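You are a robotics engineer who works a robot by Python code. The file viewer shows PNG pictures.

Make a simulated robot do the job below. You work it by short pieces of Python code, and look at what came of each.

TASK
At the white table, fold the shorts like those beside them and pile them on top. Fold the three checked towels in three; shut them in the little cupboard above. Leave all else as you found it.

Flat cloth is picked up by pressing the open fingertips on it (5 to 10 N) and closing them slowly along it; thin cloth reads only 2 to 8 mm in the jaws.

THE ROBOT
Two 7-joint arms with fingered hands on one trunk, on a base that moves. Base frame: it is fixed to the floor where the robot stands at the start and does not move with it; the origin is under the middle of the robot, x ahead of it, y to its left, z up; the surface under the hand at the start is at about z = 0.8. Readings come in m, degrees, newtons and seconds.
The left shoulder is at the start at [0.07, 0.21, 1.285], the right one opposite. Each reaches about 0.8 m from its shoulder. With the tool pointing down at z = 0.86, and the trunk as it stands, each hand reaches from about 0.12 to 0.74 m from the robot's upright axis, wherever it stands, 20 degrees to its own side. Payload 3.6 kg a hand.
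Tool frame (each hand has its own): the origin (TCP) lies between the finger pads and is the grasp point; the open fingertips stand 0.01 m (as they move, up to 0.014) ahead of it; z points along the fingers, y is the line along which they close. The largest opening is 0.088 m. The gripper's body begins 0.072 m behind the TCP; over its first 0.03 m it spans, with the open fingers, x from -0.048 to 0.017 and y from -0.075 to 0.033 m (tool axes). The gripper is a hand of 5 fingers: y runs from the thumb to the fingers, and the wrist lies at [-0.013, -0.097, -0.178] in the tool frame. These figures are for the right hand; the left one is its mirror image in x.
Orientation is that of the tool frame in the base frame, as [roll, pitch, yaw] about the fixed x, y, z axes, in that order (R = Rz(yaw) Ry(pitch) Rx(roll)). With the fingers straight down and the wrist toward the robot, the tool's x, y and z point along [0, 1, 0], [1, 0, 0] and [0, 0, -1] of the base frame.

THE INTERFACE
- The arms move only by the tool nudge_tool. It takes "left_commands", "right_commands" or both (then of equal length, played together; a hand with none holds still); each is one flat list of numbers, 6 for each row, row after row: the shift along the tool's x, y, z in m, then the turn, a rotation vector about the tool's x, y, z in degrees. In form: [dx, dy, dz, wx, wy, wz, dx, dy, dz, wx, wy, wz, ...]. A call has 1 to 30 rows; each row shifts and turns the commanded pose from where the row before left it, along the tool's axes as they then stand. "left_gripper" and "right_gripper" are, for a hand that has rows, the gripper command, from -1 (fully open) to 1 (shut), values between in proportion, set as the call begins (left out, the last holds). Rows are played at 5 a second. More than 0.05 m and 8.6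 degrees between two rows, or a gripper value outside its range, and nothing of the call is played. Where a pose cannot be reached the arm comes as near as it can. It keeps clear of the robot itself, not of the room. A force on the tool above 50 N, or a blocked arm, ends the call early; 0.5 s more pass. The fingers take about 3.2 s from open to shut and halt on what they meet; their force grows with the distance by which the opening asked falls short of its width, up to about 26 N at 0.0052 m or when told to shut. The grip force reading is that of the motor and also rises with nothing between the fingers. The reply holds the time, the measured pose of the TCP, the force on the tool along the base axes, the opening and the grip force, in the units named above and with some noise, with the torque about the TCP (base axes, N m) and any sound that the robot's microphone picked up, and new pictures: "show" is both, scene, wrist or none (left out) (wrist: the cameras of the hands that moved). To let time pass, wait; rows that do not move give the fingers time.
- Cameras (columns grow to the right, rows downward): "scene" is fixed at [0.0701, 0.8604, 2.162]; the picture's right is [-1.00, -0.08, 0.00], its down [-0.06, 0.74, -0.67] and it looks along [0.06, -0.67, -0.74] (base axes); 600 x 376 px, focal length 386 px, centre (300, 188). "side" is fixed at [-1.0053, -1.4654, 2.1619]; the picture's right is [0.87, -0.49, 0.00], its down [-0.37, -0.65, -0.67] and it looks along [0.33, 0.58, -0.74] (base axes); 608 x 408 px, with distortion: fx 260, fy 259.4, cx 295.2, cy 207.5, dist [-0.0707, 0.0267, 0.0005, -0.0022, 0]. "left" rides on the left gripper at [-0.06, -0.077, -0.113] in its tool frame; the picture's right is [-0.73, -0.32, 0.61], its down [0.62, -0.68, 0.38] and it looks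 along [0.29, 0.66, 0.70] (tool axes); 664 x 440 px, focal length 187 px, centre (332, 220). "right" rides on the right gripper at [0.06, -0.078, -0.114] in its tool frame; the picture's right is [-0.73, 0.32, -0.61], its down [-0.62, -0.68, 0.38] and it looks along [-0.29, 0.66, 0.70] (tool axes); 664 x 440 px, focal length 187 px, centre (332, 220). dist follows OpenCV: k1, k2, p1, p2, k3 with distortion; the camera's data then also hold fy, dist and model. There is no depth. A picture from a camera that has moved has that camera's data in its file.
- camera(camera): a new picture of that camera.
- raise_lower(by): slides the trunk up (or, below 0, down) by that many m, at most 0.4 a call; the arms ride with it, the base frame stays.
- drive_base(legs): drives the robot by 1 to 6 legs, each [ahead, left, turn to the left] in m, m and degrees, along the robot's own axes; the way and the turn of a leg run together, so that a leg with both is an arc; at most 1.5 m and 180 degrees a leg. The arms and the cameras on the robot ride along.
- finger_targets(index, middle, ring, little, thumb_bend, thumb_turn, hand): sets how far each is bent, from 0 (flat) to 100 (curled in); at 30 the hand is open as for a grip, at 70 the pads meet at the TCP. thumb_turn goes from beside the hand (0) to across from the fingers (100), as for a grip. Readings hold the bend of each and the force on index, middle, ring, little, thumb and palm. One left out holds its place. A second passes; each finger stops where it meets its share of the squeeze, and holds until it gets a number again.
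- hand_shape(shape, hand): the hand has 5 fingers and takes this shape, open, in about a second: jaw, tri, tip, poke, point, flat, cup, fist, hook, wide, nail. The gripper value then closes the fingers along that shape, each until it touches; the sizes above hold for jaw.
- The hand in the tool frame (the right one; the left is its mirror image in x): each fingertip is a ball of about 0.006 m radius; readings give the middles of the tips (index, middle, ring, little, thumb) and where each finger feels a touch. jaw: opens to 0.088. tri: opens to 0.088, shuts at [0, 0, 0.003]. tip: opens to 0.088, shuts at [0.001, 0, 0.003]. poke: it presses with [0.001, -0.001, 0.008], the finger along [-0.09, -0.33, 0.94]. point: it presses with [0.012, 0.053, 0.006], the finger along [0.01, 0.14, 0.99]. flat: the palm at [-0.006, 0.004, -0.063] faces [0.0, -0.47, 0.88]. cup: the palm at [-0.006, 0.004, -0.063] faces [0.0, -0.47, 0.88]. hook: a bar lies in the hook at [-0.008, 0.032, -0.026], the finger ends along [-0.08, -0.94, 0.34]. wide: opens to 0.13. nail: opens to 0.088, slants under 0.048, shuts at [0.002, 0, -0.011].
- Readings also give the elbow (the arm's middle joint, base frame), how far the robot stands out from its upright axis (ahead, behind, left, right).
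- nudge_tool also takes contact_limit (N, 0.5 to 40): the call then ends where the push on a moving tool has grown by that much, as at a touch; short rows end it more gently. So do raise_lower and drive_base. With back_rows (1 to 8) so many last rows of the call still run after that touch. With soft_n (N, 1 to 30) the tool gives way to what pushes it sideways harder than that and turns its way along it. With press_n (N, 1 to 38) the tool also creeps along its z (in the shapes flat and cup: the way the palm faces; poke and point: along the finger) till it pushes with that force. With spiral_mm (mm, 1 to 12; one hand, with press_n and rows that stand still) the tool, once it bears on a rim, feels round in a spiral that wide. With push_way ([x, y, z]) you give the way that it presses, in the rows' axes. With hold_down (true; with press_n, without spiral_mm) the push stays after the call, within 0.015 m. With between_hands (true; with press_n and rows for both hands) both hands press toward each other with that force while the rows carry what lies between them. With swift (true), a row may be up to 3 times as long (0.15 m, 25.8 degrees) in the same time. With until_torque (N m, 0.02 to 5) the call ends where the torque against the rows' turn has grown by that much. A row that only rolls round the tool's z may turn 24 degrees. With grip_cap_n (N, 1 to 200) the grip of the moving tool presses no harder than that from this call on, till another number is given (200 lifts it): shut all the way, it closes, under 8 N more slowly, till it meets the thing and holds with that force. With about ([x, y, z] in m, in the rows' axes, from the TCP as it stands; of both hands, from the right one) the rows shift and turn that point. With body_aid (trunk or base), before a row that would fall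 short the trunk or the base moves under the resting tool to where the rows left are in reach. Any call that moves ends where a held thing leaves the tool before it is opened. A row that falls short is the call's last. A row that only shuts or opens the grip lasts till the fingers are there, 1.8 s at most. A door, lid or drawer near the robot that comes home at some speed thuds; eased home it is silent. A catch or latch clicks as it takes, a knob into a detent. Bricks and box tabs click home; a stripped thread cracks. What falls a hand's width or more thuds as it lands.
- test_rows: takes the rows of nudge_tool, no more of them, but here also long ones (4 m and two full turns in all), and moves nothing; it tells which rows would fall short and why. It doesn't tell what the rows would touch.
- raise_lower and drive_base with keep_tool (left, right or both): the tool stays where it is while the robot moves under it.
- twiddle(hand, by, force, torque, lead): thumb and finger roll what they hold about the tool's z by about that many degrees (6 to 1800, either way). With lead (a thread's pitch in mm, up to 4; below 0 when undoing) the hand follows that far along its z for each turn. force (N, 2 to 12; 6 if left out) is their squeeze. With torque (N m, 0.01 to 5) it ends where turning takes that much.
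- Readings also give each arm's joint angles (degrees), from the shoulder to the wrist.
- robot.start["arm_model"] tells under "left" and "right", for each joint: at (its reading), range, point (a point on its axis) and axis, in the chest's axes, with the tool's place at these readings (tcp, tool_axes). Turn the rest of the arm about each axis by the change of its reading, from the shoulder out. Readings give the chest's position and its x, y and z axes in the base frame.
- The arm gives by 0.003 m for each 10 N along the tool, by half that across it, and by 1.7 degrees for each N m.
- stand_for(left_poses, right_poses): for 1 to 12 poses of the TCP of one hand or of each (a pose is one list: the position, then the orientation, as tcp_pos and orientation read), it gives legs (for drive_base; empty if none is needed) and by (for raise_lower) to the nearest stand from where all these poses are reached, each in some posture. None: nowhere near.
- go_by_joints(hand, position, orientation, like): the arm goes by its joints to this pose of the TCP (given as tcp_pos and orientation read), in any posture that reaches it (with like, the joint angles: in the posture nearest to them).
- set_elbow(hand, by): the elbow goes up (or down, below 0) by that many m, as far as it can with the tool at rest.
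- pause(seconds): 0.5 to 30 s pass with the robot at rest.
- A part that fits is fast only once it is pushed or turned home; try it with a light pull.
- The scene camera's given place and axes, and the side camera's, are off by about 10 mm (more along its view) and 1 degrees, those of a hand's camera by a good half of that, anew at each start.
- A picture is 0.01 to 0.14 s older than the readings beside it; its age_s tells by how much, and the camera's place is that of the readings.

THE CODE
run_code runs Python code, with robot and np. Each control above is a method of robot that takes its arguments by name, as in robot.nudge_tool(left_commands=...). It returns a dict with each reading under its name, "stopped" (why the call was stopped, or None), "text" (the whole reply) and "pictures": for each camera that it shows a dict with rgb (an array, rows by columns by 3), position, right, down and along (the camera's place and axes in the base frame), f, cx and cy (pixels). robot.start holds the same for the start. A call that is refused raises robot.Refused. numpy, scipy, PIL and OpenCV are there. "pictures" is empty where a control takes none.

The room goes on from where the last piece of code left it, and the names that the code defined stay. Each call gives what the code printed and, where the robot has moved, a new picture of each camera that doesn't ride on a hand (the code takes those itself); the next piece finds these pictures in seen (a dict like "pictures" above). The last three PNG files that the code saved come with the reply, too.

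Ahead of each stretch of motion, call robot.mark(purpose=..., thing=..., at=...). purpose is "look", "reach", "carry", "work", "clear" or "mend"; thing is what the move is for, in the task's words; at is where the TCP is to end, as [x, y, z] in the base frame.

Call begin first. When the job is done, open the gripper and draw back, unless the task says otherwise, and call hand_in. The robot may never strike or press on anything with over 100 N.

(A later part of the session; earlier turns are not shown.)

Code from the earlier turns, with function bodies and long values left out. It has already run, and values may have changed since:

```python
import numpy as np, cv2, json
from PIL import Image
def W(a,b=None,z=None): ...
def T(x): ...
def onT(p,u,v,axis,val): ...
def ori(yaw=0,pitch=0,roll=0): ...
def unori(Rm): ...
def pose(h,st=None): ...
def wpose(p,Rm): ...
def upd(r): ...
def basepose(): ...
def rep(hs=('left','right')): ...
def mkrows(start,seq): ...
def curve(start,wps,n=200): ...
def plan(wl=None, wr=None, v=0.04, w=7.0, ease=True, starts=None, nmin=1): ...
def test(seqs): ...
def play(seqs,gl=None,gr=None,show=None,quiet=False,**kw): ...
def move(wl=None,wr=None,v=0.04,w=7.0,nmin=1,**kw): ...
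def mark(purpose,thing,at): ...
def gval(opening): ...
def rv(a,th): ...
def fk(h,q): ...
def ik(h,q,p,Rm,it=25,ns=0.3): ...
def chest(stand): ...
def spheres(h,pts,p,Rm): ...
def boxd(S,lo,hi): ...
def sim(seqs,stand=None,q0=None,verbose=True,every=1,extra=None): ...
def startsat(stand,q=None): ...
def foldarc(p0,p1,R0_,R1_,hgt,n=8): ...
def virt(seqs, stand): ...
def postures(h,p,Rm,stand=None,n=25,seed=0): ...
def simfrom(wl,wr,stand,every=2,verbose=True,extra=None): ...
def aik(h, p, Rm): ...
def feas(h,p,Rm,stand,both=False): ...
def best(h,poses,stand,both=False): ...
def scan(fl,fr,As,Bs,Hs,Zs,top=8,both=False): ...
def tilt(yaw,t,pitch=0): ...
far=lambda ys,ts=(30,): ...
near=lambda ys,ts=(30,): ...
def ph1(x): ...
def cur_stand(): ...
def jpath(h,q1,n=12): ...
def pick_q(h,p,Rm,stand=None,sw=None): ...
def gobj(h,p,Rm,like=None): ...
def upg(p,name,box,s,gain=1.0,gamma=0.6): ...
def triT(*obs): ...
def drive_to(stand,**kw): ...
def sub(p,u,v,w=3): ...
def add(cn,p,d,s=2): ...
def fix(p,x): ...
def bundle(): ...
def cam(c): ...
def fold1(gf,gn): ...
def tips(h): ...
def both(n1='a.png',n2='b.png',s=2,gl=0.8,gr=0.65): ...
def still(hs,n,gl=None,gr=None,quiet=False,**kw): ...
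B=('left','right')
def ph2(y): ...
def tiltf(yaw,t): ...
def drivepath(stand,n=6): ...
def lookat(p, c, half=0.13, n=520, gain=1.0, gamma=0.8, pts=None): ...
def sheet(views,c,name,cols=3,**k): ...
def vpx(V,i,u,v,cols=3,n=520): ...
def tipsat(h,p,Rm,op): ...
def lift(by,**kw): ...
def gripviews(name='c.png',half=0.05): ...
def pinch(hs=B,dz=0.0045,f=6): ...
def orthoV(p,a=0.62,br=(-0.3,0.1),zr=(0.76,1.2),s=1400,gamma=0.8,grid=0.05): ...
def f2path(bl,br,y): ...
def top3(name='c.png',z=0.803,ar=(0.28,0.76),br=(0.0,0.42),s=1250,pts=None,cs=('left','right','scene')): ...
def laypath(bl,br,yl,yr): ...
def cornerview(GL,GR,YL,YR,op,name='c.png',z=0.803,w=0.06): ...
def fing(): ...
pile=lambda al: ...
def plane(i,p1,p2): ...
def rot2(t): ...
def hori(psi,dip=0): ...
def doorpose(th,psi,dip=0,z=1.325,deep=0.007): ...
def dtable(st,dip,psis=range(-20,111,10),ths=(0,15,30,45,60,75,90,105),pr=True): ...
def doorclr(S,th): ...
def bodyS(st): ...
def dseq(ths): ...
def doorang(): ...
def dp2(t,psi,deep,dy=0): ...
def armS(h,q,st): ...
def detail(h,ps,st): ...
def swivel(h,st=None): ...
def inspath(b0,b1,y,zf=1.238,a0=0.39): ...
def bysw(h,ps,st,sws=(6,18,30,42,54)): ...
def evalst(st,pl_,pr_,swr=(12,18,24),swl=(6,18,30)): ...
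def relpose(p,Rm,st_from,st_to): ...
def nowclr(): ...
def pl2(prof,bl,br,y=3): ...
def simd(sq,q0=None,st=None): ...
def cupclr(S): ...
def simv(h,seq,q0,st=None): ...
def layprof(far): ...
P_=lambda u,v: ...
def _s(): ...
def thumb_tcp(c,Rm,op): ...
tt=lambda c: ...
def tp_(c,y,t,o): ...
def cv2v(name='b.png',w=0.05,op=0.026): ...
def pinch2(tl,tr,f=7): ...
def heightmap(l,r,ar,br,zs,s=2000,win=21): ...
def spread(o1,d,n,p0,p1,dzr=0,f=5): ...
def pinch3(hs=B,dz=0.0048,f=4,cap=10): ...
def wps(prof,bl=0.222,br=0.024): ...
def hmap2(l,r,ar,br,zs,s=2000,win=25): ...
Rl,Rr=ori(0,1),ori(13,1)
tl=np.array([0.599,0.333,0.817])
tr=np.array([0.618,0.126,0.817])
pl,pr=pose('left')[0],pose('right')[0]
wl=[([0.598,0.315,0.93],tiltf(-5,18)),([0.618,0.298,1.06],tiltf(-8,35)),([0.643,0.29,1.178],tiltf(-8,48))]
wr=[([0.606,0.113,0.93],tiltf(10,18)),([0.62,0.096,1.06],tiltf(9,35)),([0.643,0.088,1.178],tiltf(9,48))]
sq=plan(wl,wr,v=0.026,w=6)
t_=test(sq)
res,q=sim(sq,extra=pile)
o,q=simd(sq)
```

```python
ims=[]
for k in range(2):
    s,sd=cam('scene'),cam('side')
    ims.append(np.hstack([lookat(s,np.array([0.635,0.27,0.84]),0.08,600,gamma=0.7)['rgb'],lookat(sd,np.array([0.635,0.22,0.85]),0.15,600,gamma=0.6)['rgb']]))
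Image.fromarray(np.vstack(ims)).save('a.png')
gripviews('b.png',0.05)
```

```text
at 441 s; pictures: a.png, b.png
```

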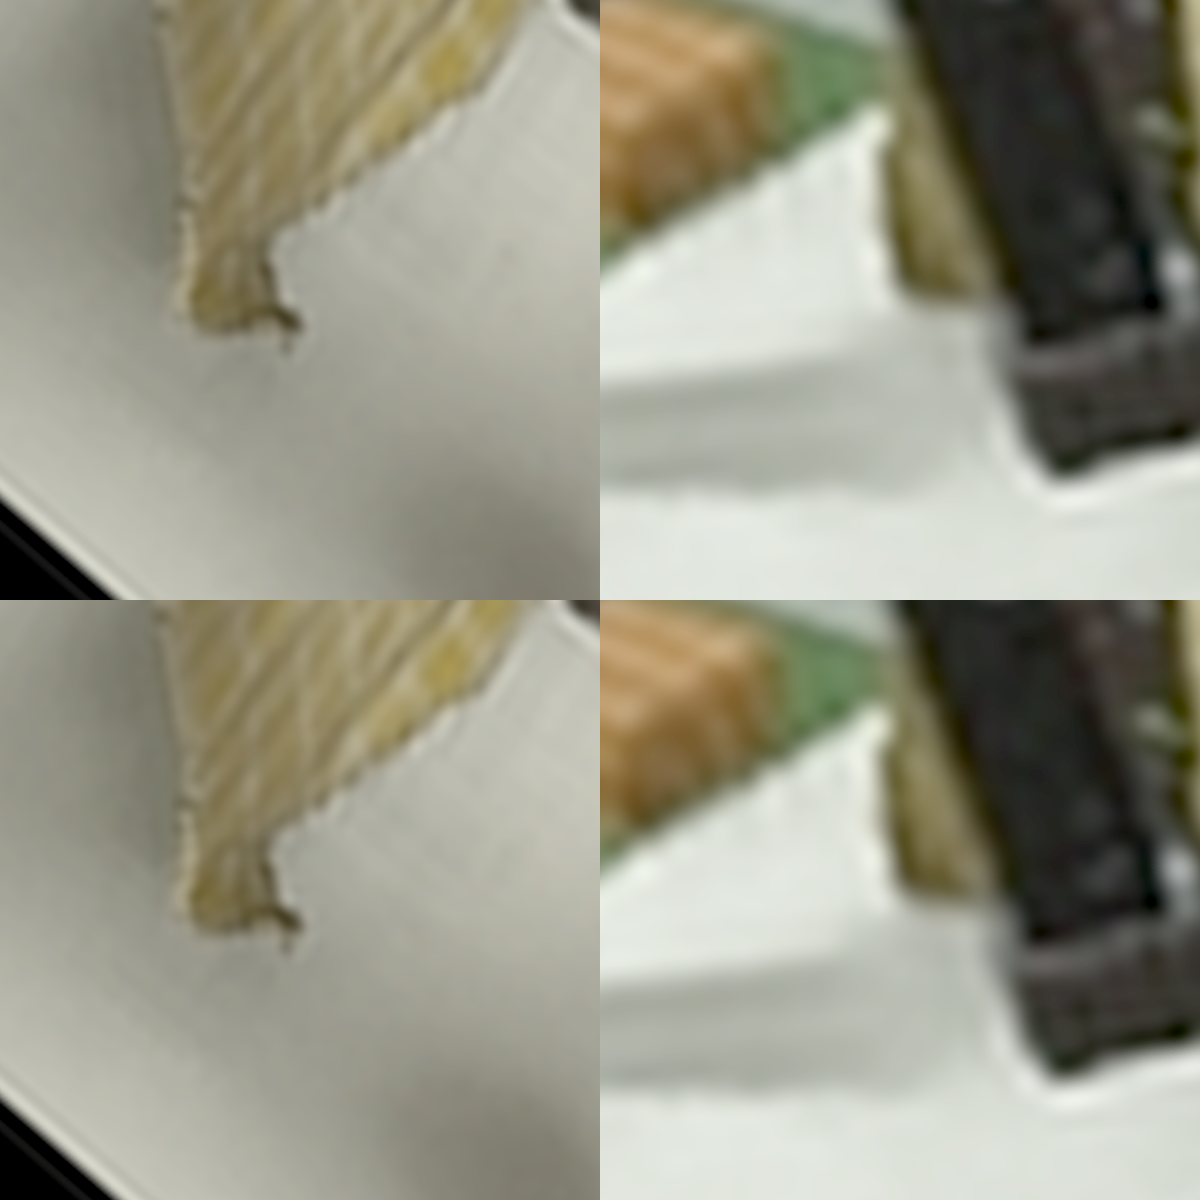

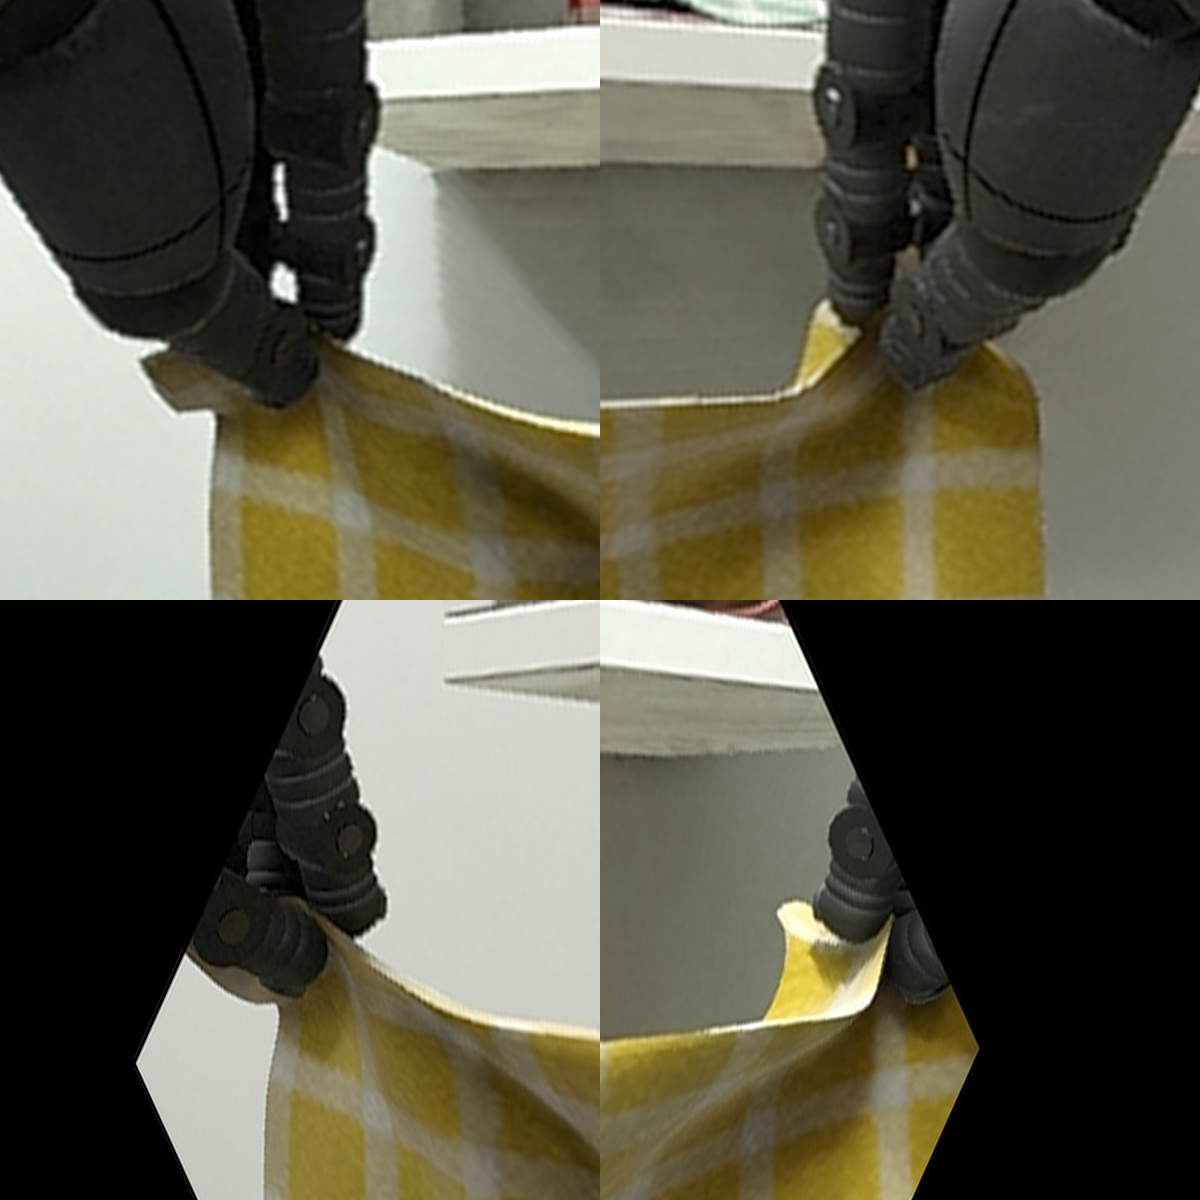

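```python
mark('work','yellow towel',[0.348,0.296,0.90])
prof=[(0.648,1.15,46),(0.595,1.122,44),(0.515,1.058,38),(0.425,0.972,26),(0.348,0.90,8)]
wl=[([a,b_,z],tiltf(y_,t)) for (a,z,t),b_,y_ in zip(prof,(0.293,0.295,0.296,0.296,0.296),(-8,-8,-8,-9,-10))]
wr=[([a,b_,z],tiltf(y_,t)) for (a,z,t),b_,y_ in zip(prof,(0.090,0.092,0.093,0.093,0.093),(9,9,9,10,11))]
sq=plan(wl,wr,v=0.024,w=6); t_=test(sq); print(t_[:60]); res,q=sim(sq,extra=pile); o,q=simd(sq)
if t_.startswith('every') and res[:,2].min()>0.015:
    play(sq); fing()
    top3('c.png',z=0.803,ar=(0.30,0.72),br=(0.0,0.38),s=1700)
    l,r,s=cam('left'),cam('right'),cam('scene')
    c=np.array([0.62,0.29,0.805])
    Image.fromarray(np.hstack([lookat(l,c,0.06,640,gamma=1.3)['rgb'],lookat(r,c,0.06,640,gamma=0.8)['rgb'],lookat(s,c,0.06,640)['rgb']])).save('b.png')
```

```text
every row is in reach
left fingertips at the last pose, as n
 err 0.000 margin 11 arms 0.066 cup 0.017 body -0.024 table 0.157 extra 0.081 | qL [-27.  41. -52. 121. -46. -55.  76.] qR [-24.  33. -54. 119. -43. -54.  63.]
left err 0.000 margin 11 door 0.332 (elbow 0.520) cup 0.034
right err 0.000 margin 16 door 0.074 (elbow 0.074) cup 0.033
t 446.5 stopped None base [ 0.1241  0.1793 -3.    ] chestz 1.4004
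  left [0.3473 0.2968 0.9002] ypr [-10.    7.7   1.4] F [0.6 0.5 1. ] open 0.0 gf 8.2 ff [0.1, 0.1, 0.1, 0.1, 0.0, 0.0] elb [0.119 0.573 1.173] q [-26.6, 41.3, -52.6, 121.6, -45.7, -55.9, 76.1]
  right [0.348  0.0926 0.9008] ypr [10.9  7.7 -1.7] F [0.7 0.4 0. ] open 0.0 gf 8.0 ff [0.0, 0.0, 0.0, 0.0, 0.0, 0.0] elb [ 0.038 -0.14   1.148] q [-32.9, 24.8, -42.2, 119.0, -41.6, -46.4, 51.6]
left 8.2 0.0 [[-0.0046, 0.0025, 0.004], [0.0115, 0.0002, 0.0035], [0.0001, -0.0082, 0.0031]]
right 8.0 0.0 [[0.0059, 0.0023, 0.0033], [-0.0108, -0.0002, 0.0036], [-0.0006, -0.0077, 0.0025]]
at 447 s; pictures: scene, side, c.png, b.png
```

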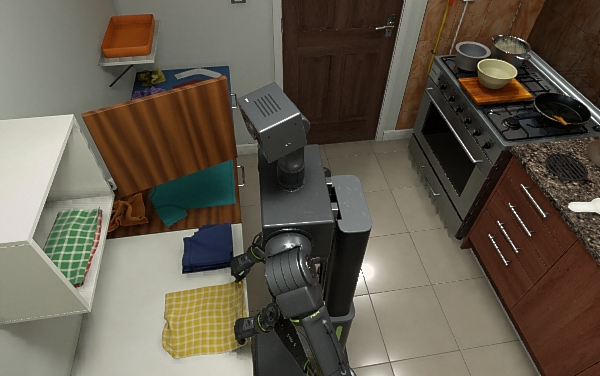

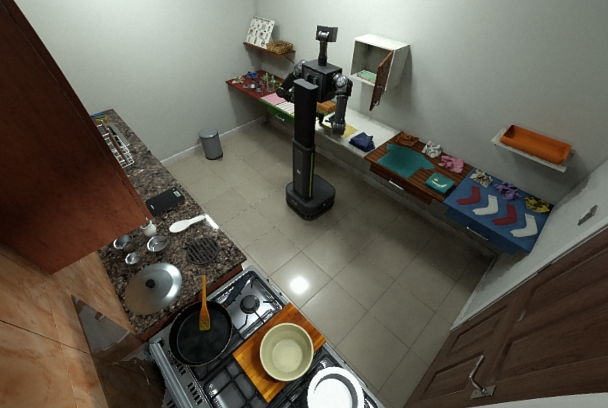

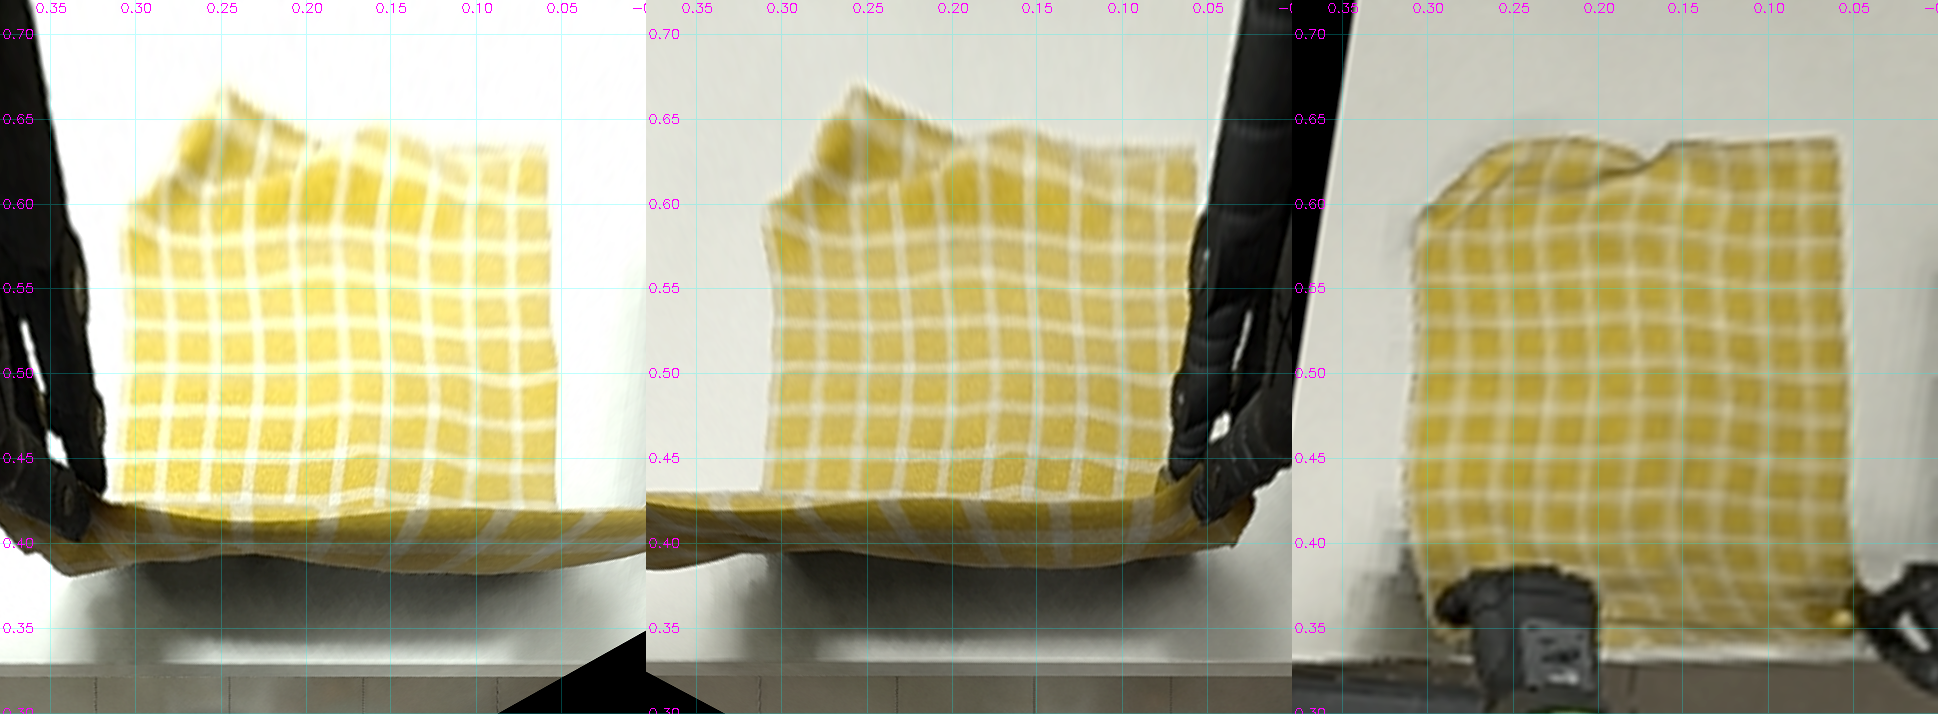

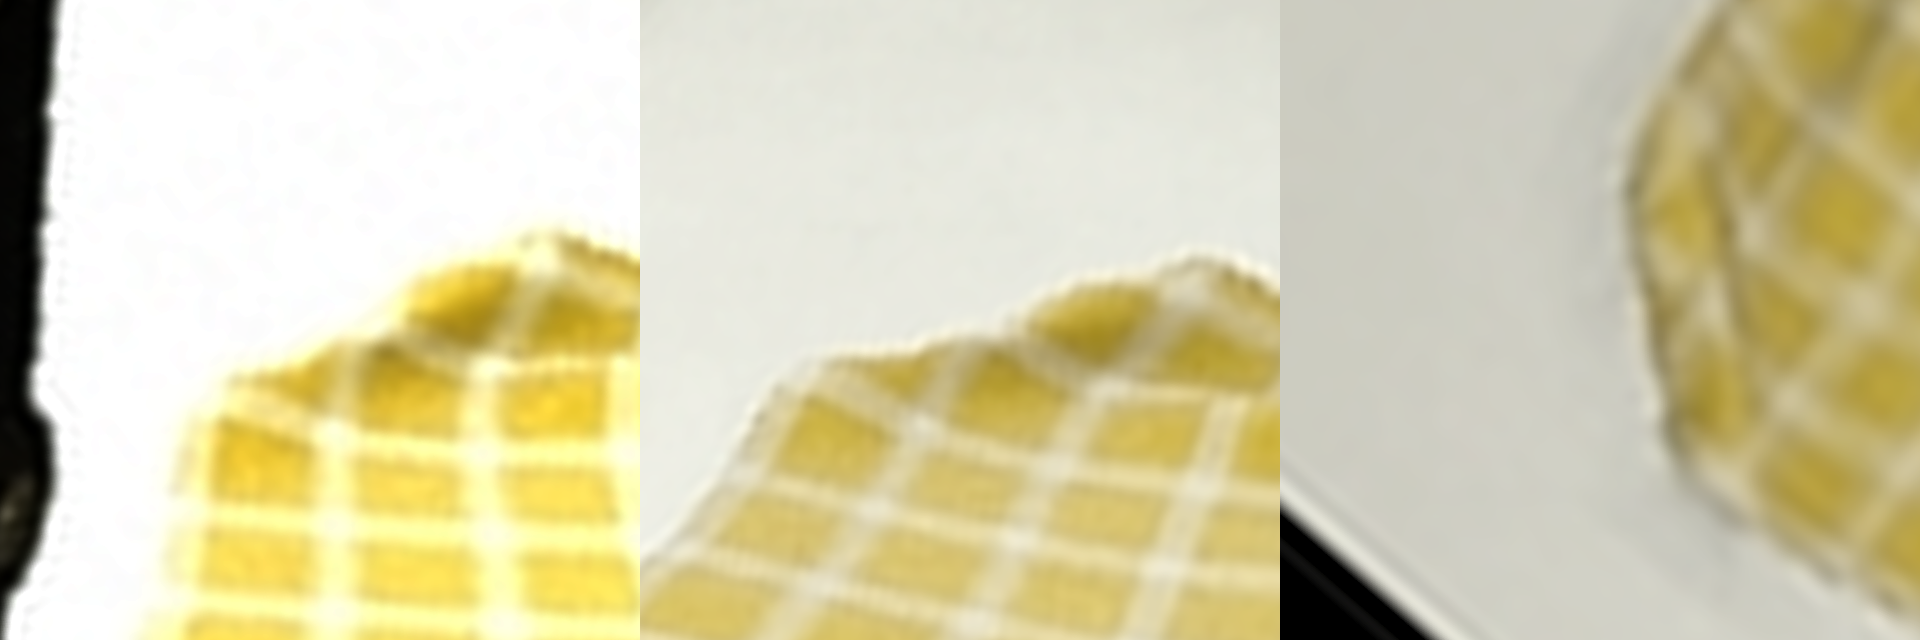

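```python
mark('work','yellow towel',[0.505,0.285,0.823])
wl=[([0.40,0.29,0.897],tiltf(-9,2)),([0.465,0.286,0.868],tiltf(-9,-6)),([0.503,0.285,0.824],tiltf(-9,-14))]
wr=[([0.398,0.086,0.897],tiltf(11,2)),([0.461,0.082,0.868],tiltf(11,-6)),([0.497,0.081,0.824],tiltf(11,-12))]
sq=plan(wl,wr,v=0.018,w=6); t_=test(sq); print(t_[:60]); res,q=sim(sq,extra=pile)
if t_.startswith('every') and res[:,2].min()>0.015:
    play(sq); fing()
    top3('c.png',z=0.806,ar=(0.33,0.70),br=(0.0,0.38),s=1700)
    gripviews('b.png',0.06)
```

```text
every row is in reach
left fingertips at the last pose, as n
 err 0.000 margin 22 arms 0.073 cup 0.251 body 0.019 table 0.089 extra 0.044 | qL [  7.  29. -51.  91.   9. -55.  48.] qR [  8.  22. -51.  88.   6. -54.  40.]
t 450.1 stopped None base [ 0.1241  0.1793 -3.    ] chestz 1.3994
  left [0.5035 0.2847 0.8244] ypr [ -9.6 -13.4  -2.2] F [ 0.4 -0.2  1.4] open 0.0 gf 7.9 ff [0.0, 0.0, 0.0, 0.1, 0.0, 0.1] elb [0.265 0.511 1.126] q [7.6, 29.3, -51.4, 91.4, 8.5, -55.3, 47.8]
  right [0.497  0.0812 0.8233] ypr [ 11.4 -11.9   2.5] F [-0.3 -1.7 -1.3] open 0.0 gf 8.4 ff [0.0, 0.0, 0.0, 0.0, 0.0, 0.0] elb [ 0.214 -0.112  1.103] q [2.8, 17.5, -42.1, 88.0, 4.5, -55.2, 30.8]
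left 7.9 0.0 [[-0.0046, 0.0025, 0.004], [0.0111, -0.0008, 0.0035], [0.0001, -0.0082, 0.0031]]
right 8.4 0.0 [[0.0059, 0.0023, 0.0033], [-0.0112, 0.0019, 0.0046], [-0.0006, -0.0077, 0.0025]]
at 450 s; pictures: scene, side, c.png, b.png
```

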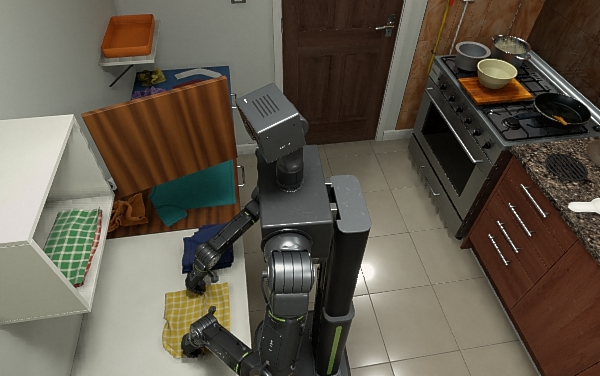

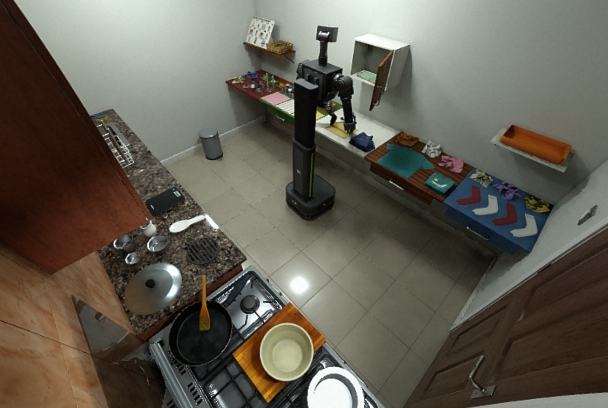

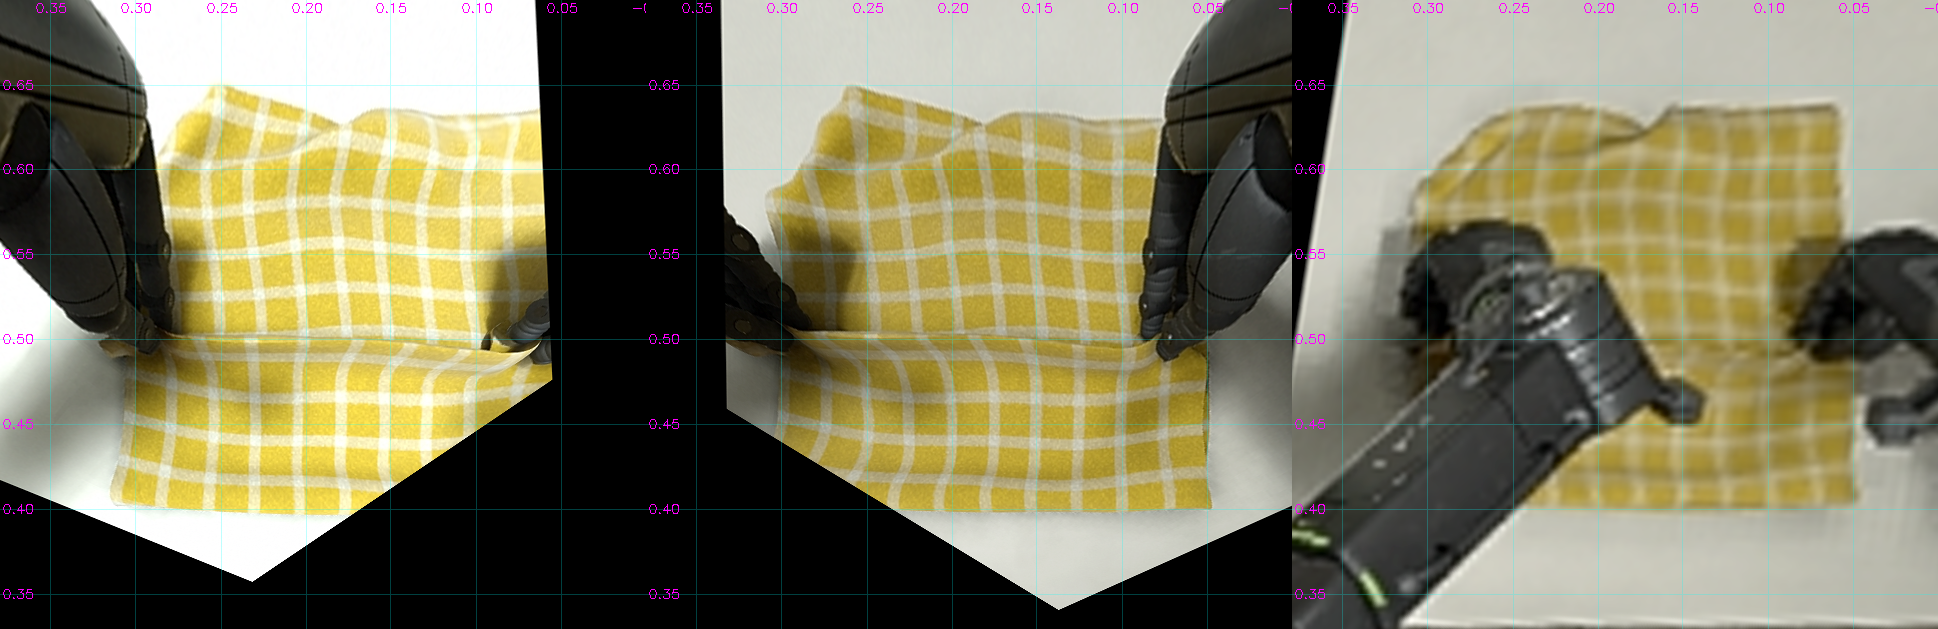

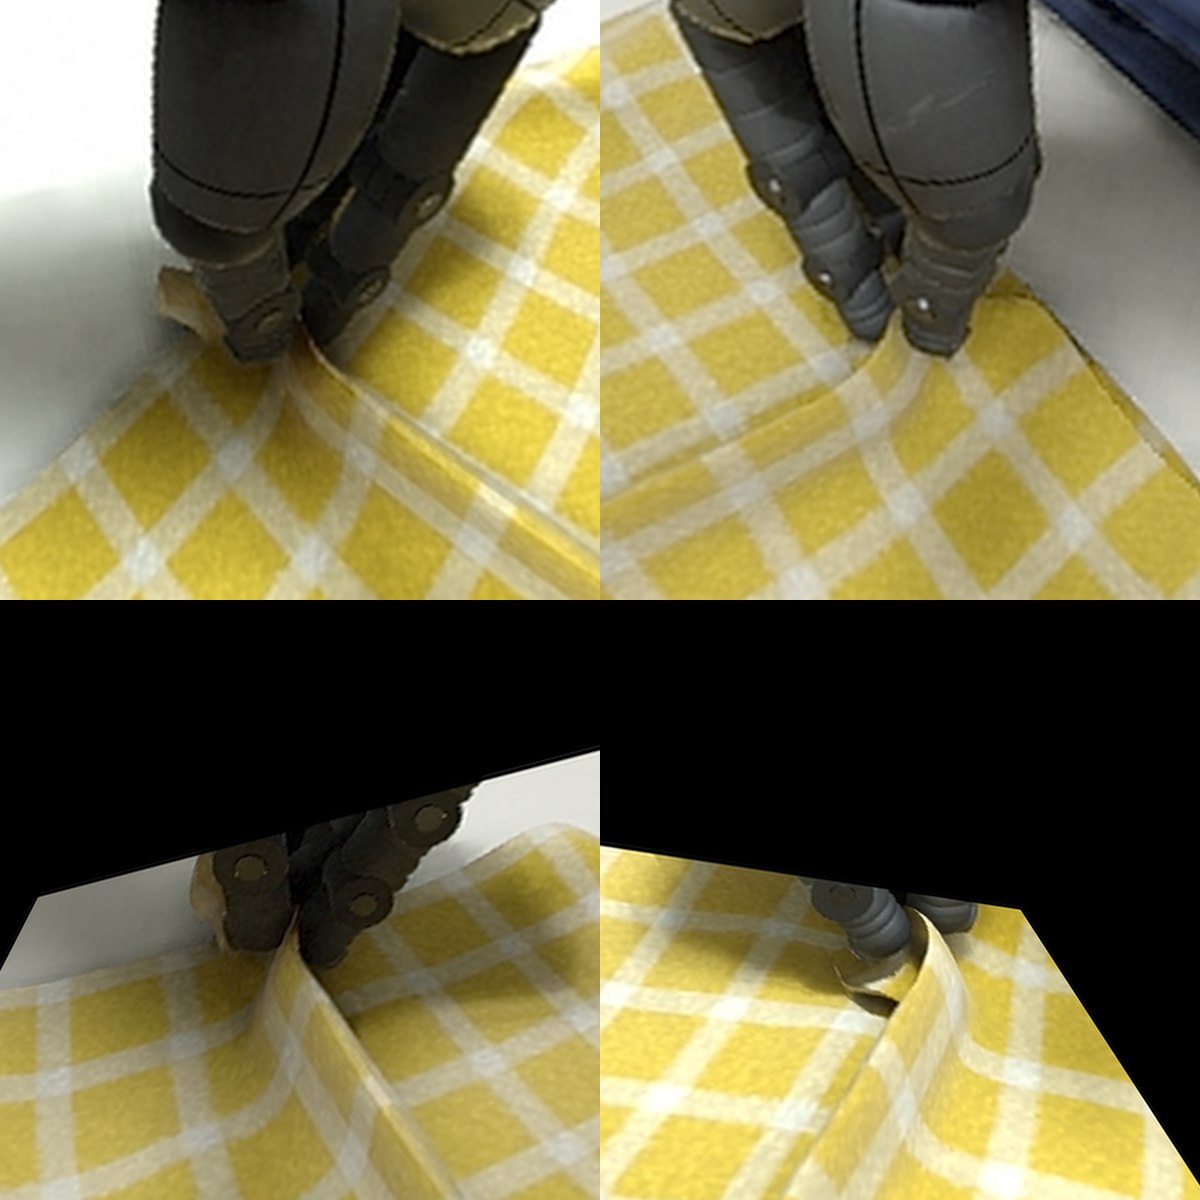

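```python
pl,pr=pose('left')[0],pose('right')[0]
move([(pl+np.array([0.003,0,-0.004]),pose('left')[1])],[(pr+np.array([0.004,0,-0.003]),pose('right')[1])],v=0.004,quiet=True)
mark('reach','yellow towel',[0.60,0.275,0.815])
still(B,3,gl=gval(0.034),gr=gval(0.034),quiet=True)
pl,pr=pose('left')[0],pose('right')[0]
move([(pl+np.array([0.008,0,0.03]),tiltf(-8,-10)),(np.array([0.565,0.28,0.866]),ori(2,1))],[(pr+np.array([0.008,0,0.03]),tiltf(11,-9)),(np.array([0.575,0.08,0.866]),ori(9,1))],v=0.02)
top3('c.png',z=0.805,ar=(0.35,0.68),br=(0.0,0.38),s=1700)
l,r=cam('left'),cam('right')
A=lookat(r,np.array([0.615,0.265,0.81]),0.055,800,gamma=0.6); Bq=lookat(l,np.array([0.615,0.265,0.81]),0.055,800,gamma=0.9)
Image.fromarray(np.hstack([A['rgb'],Bq['rgb']])).save('b.png')
```

```text
t 454.6 stopped None base [ 0.1241  0.1793 -3.    ] chestz 1.3998
  left [0.5656 0.2802 0.8662] ypr [ 2.1  0.8 -0.1] F [0.  0.5 1.5] open 0.0329 gf 0.1 ff [0.0, 0.0, 0.0, 0.0, 0.0, 0.0] elb [0.264 0.49  1.117] q [6.9, 24.9, -47.0, 93.8, -11.0, -58.4, 61.6]
  right [0.5754 0.0799 0.8657] ypr [9.1 0.9 0. ] F [-0.2 -1.3  0.4] open 0.0336 gf 0.1 ff [0.0, 0.1, 0.0, 0.0, 0.1, 0.0] elb [ 0.238 -0.106  1.105] q [7.3, 15.9, -40.5, 87.6, -3.7, -50.0, 34.6]
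at 455 s; pictures: scene, side, c.png, b.png
```

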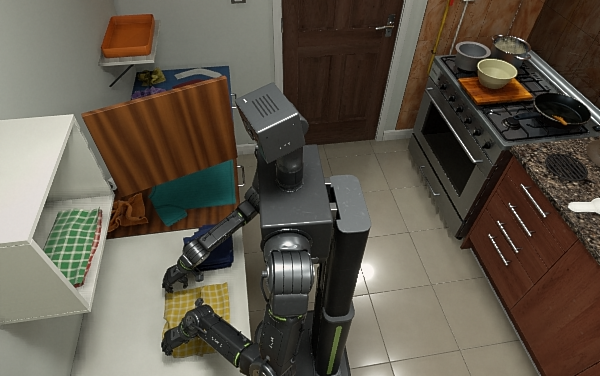

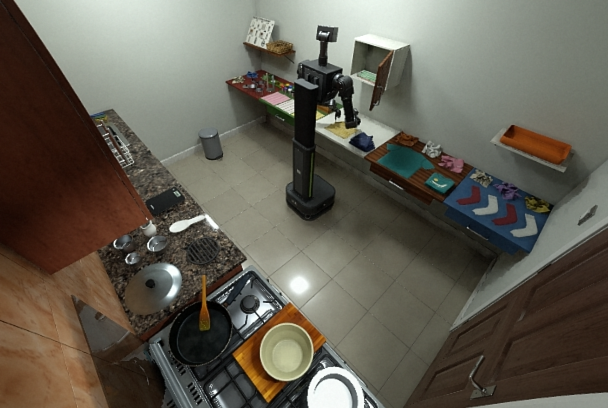

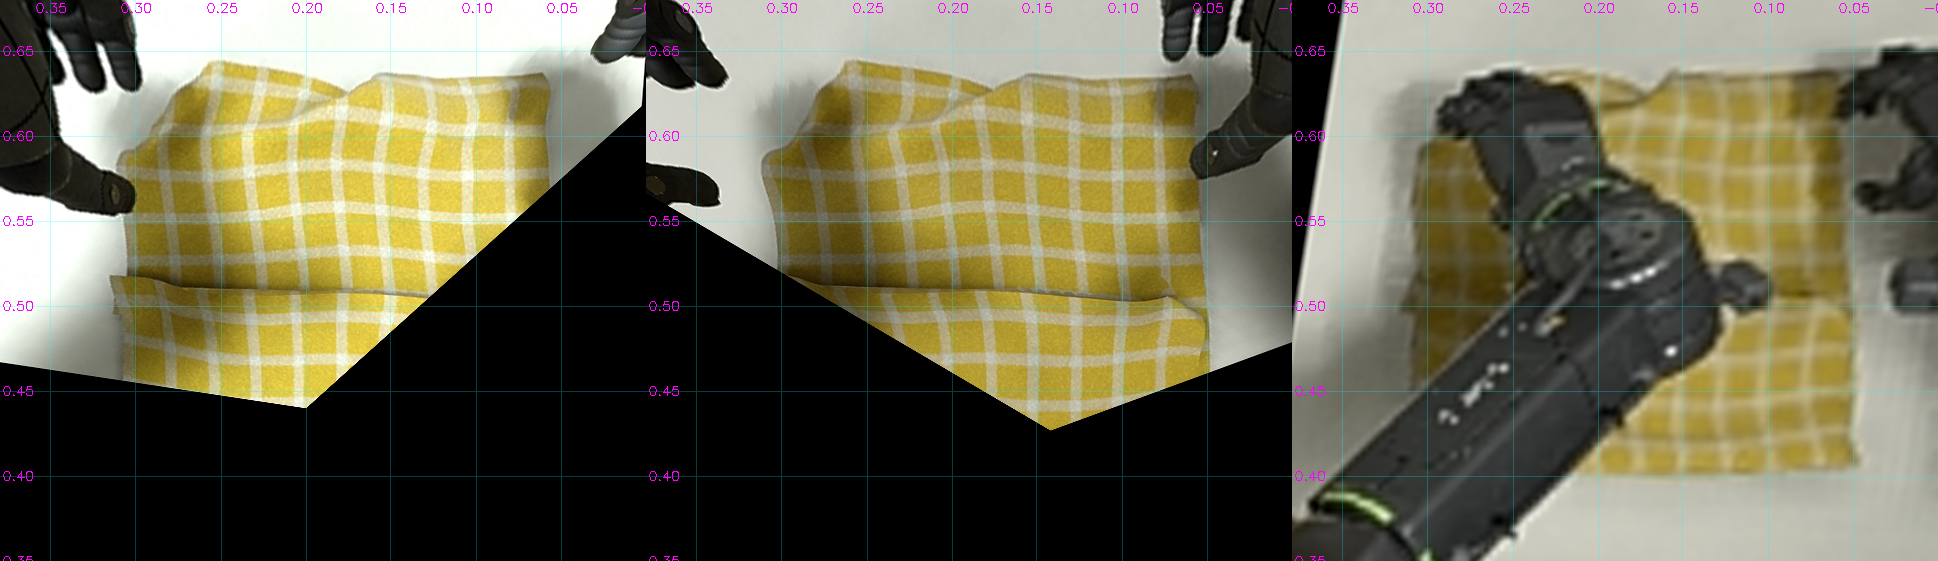

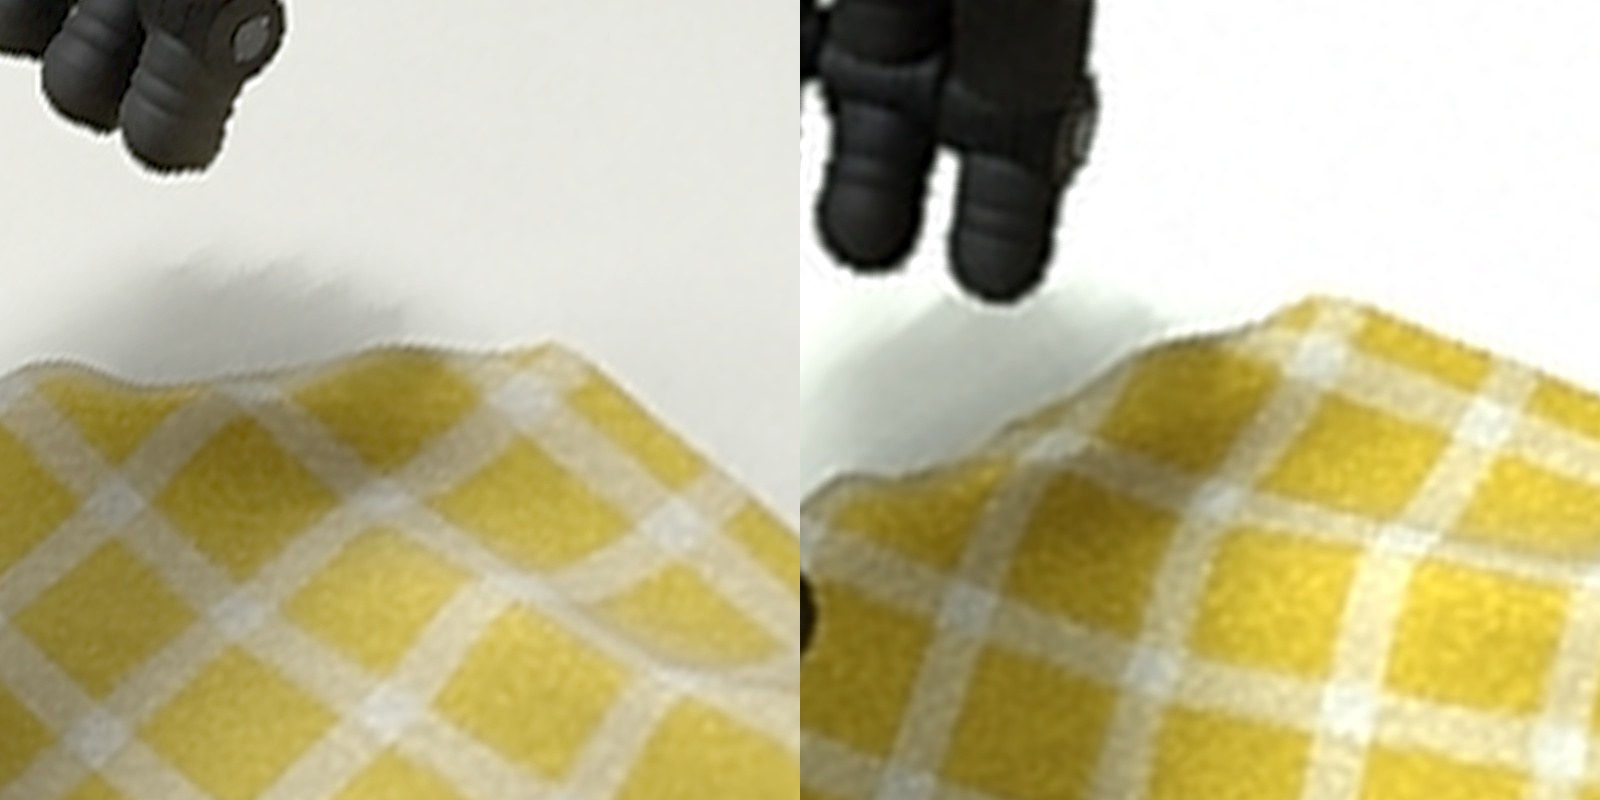

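```python
for n,(p1,p2) in dict(x14_3=((527,400),(522,355)),end=((556,345),(525,298)),x14_4=((680,528),(688,422)),x13_3=((385,497),(420,500)),x13_2=((250,392),(262,445)),x12_3=((235,612),(352,668))).items():
    print(n,triT((A,*p1),(Bq,*p2)))
Rl,Rr=ori(-6,1),ori(9,1)
tl=np.array([0.615,0.250,0.832]); tr=np.array([0.615,0.080,0.832])
sq=plan([(tl,Rl)],[(tr,Rr)],v=0.02); t_=test(sq); print(t_[:60]); res,q=sim(sq,extra=pile)
if t_.startswith('every') and res[:,2].min()>0.015:
    play(sq,grip_cap_n=8)
    cv2v('b.png',w=0.05,op=0.034); gripviews('a.png',0.05)
```

```text
x14_3 (array([0.6255, 0.2509, 0.8129]), [[1.2, -1.7], [-0.5, 2.0]])
end (array([0.6326, 0.2527, 0.817 ]), [[-0.2, 0.3], [0.1, -0.4]])
x14_4 (array([0.6305, 0.227 , 0.8021]), [[0.5, -0.7], [-0.2, 0.8]])
x13_3 (array([0.606 , 0.2589, 0.8015]), [[-1.3, 1.6], [0.6, -1.9]])
x13_2 (array([0.6006, 0.2795, 0.8113]), [[0.8, -1.0], [-0.4, 1.3]])
x12_3 (array([0.5798, 0.2594, 0.7985]), [[0.2, -0.2], [-0.1, 0.2]])
every row is in reach
left fingertips at the last pose, as n
 err 0.000 margin 24 arms 0.032 cup 0.216 body 0.080 table 0.091 extra 0.050 | qL [ 16.  17. -50.  74.  -7. -46.  54.] qR [ 17.  14. -48.  70.  -1. -41.  40.]
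t 456.1 stopped None base [ 0.1241  0.1793 -3.    ] chestz 1.3998
  left [0.6148 0.2499 0.8312] ypr [-5.9  0.9  0. ] F [-0.1  0.1  0.6] open 0.0329 gf 0.0 ff [0.1, 0.0, 0.0, 0.0, 0.1, 0.1] elb [0.31  0.45  1.119] q [16.4, 17.8, -50.3, 74.3, -6.6, -45.9, 54.5]
  right [0.6147 0.0798 0.8323] ypr [ 9.1  1.3 -0.1] F [-0.1 -0.1 -0.4] open 0.0336 gf 0.0 ff [0.0, 0.0, 0.0, 0.1, 0.0, 0.0] elb [ 0.274 -0.082  1.11 ] q [14.1, 11.0, -40.7, 70.7, -2.9, -40.9, 33.4]
at 456 s; pictures: scene, side, b.png, a.png
```

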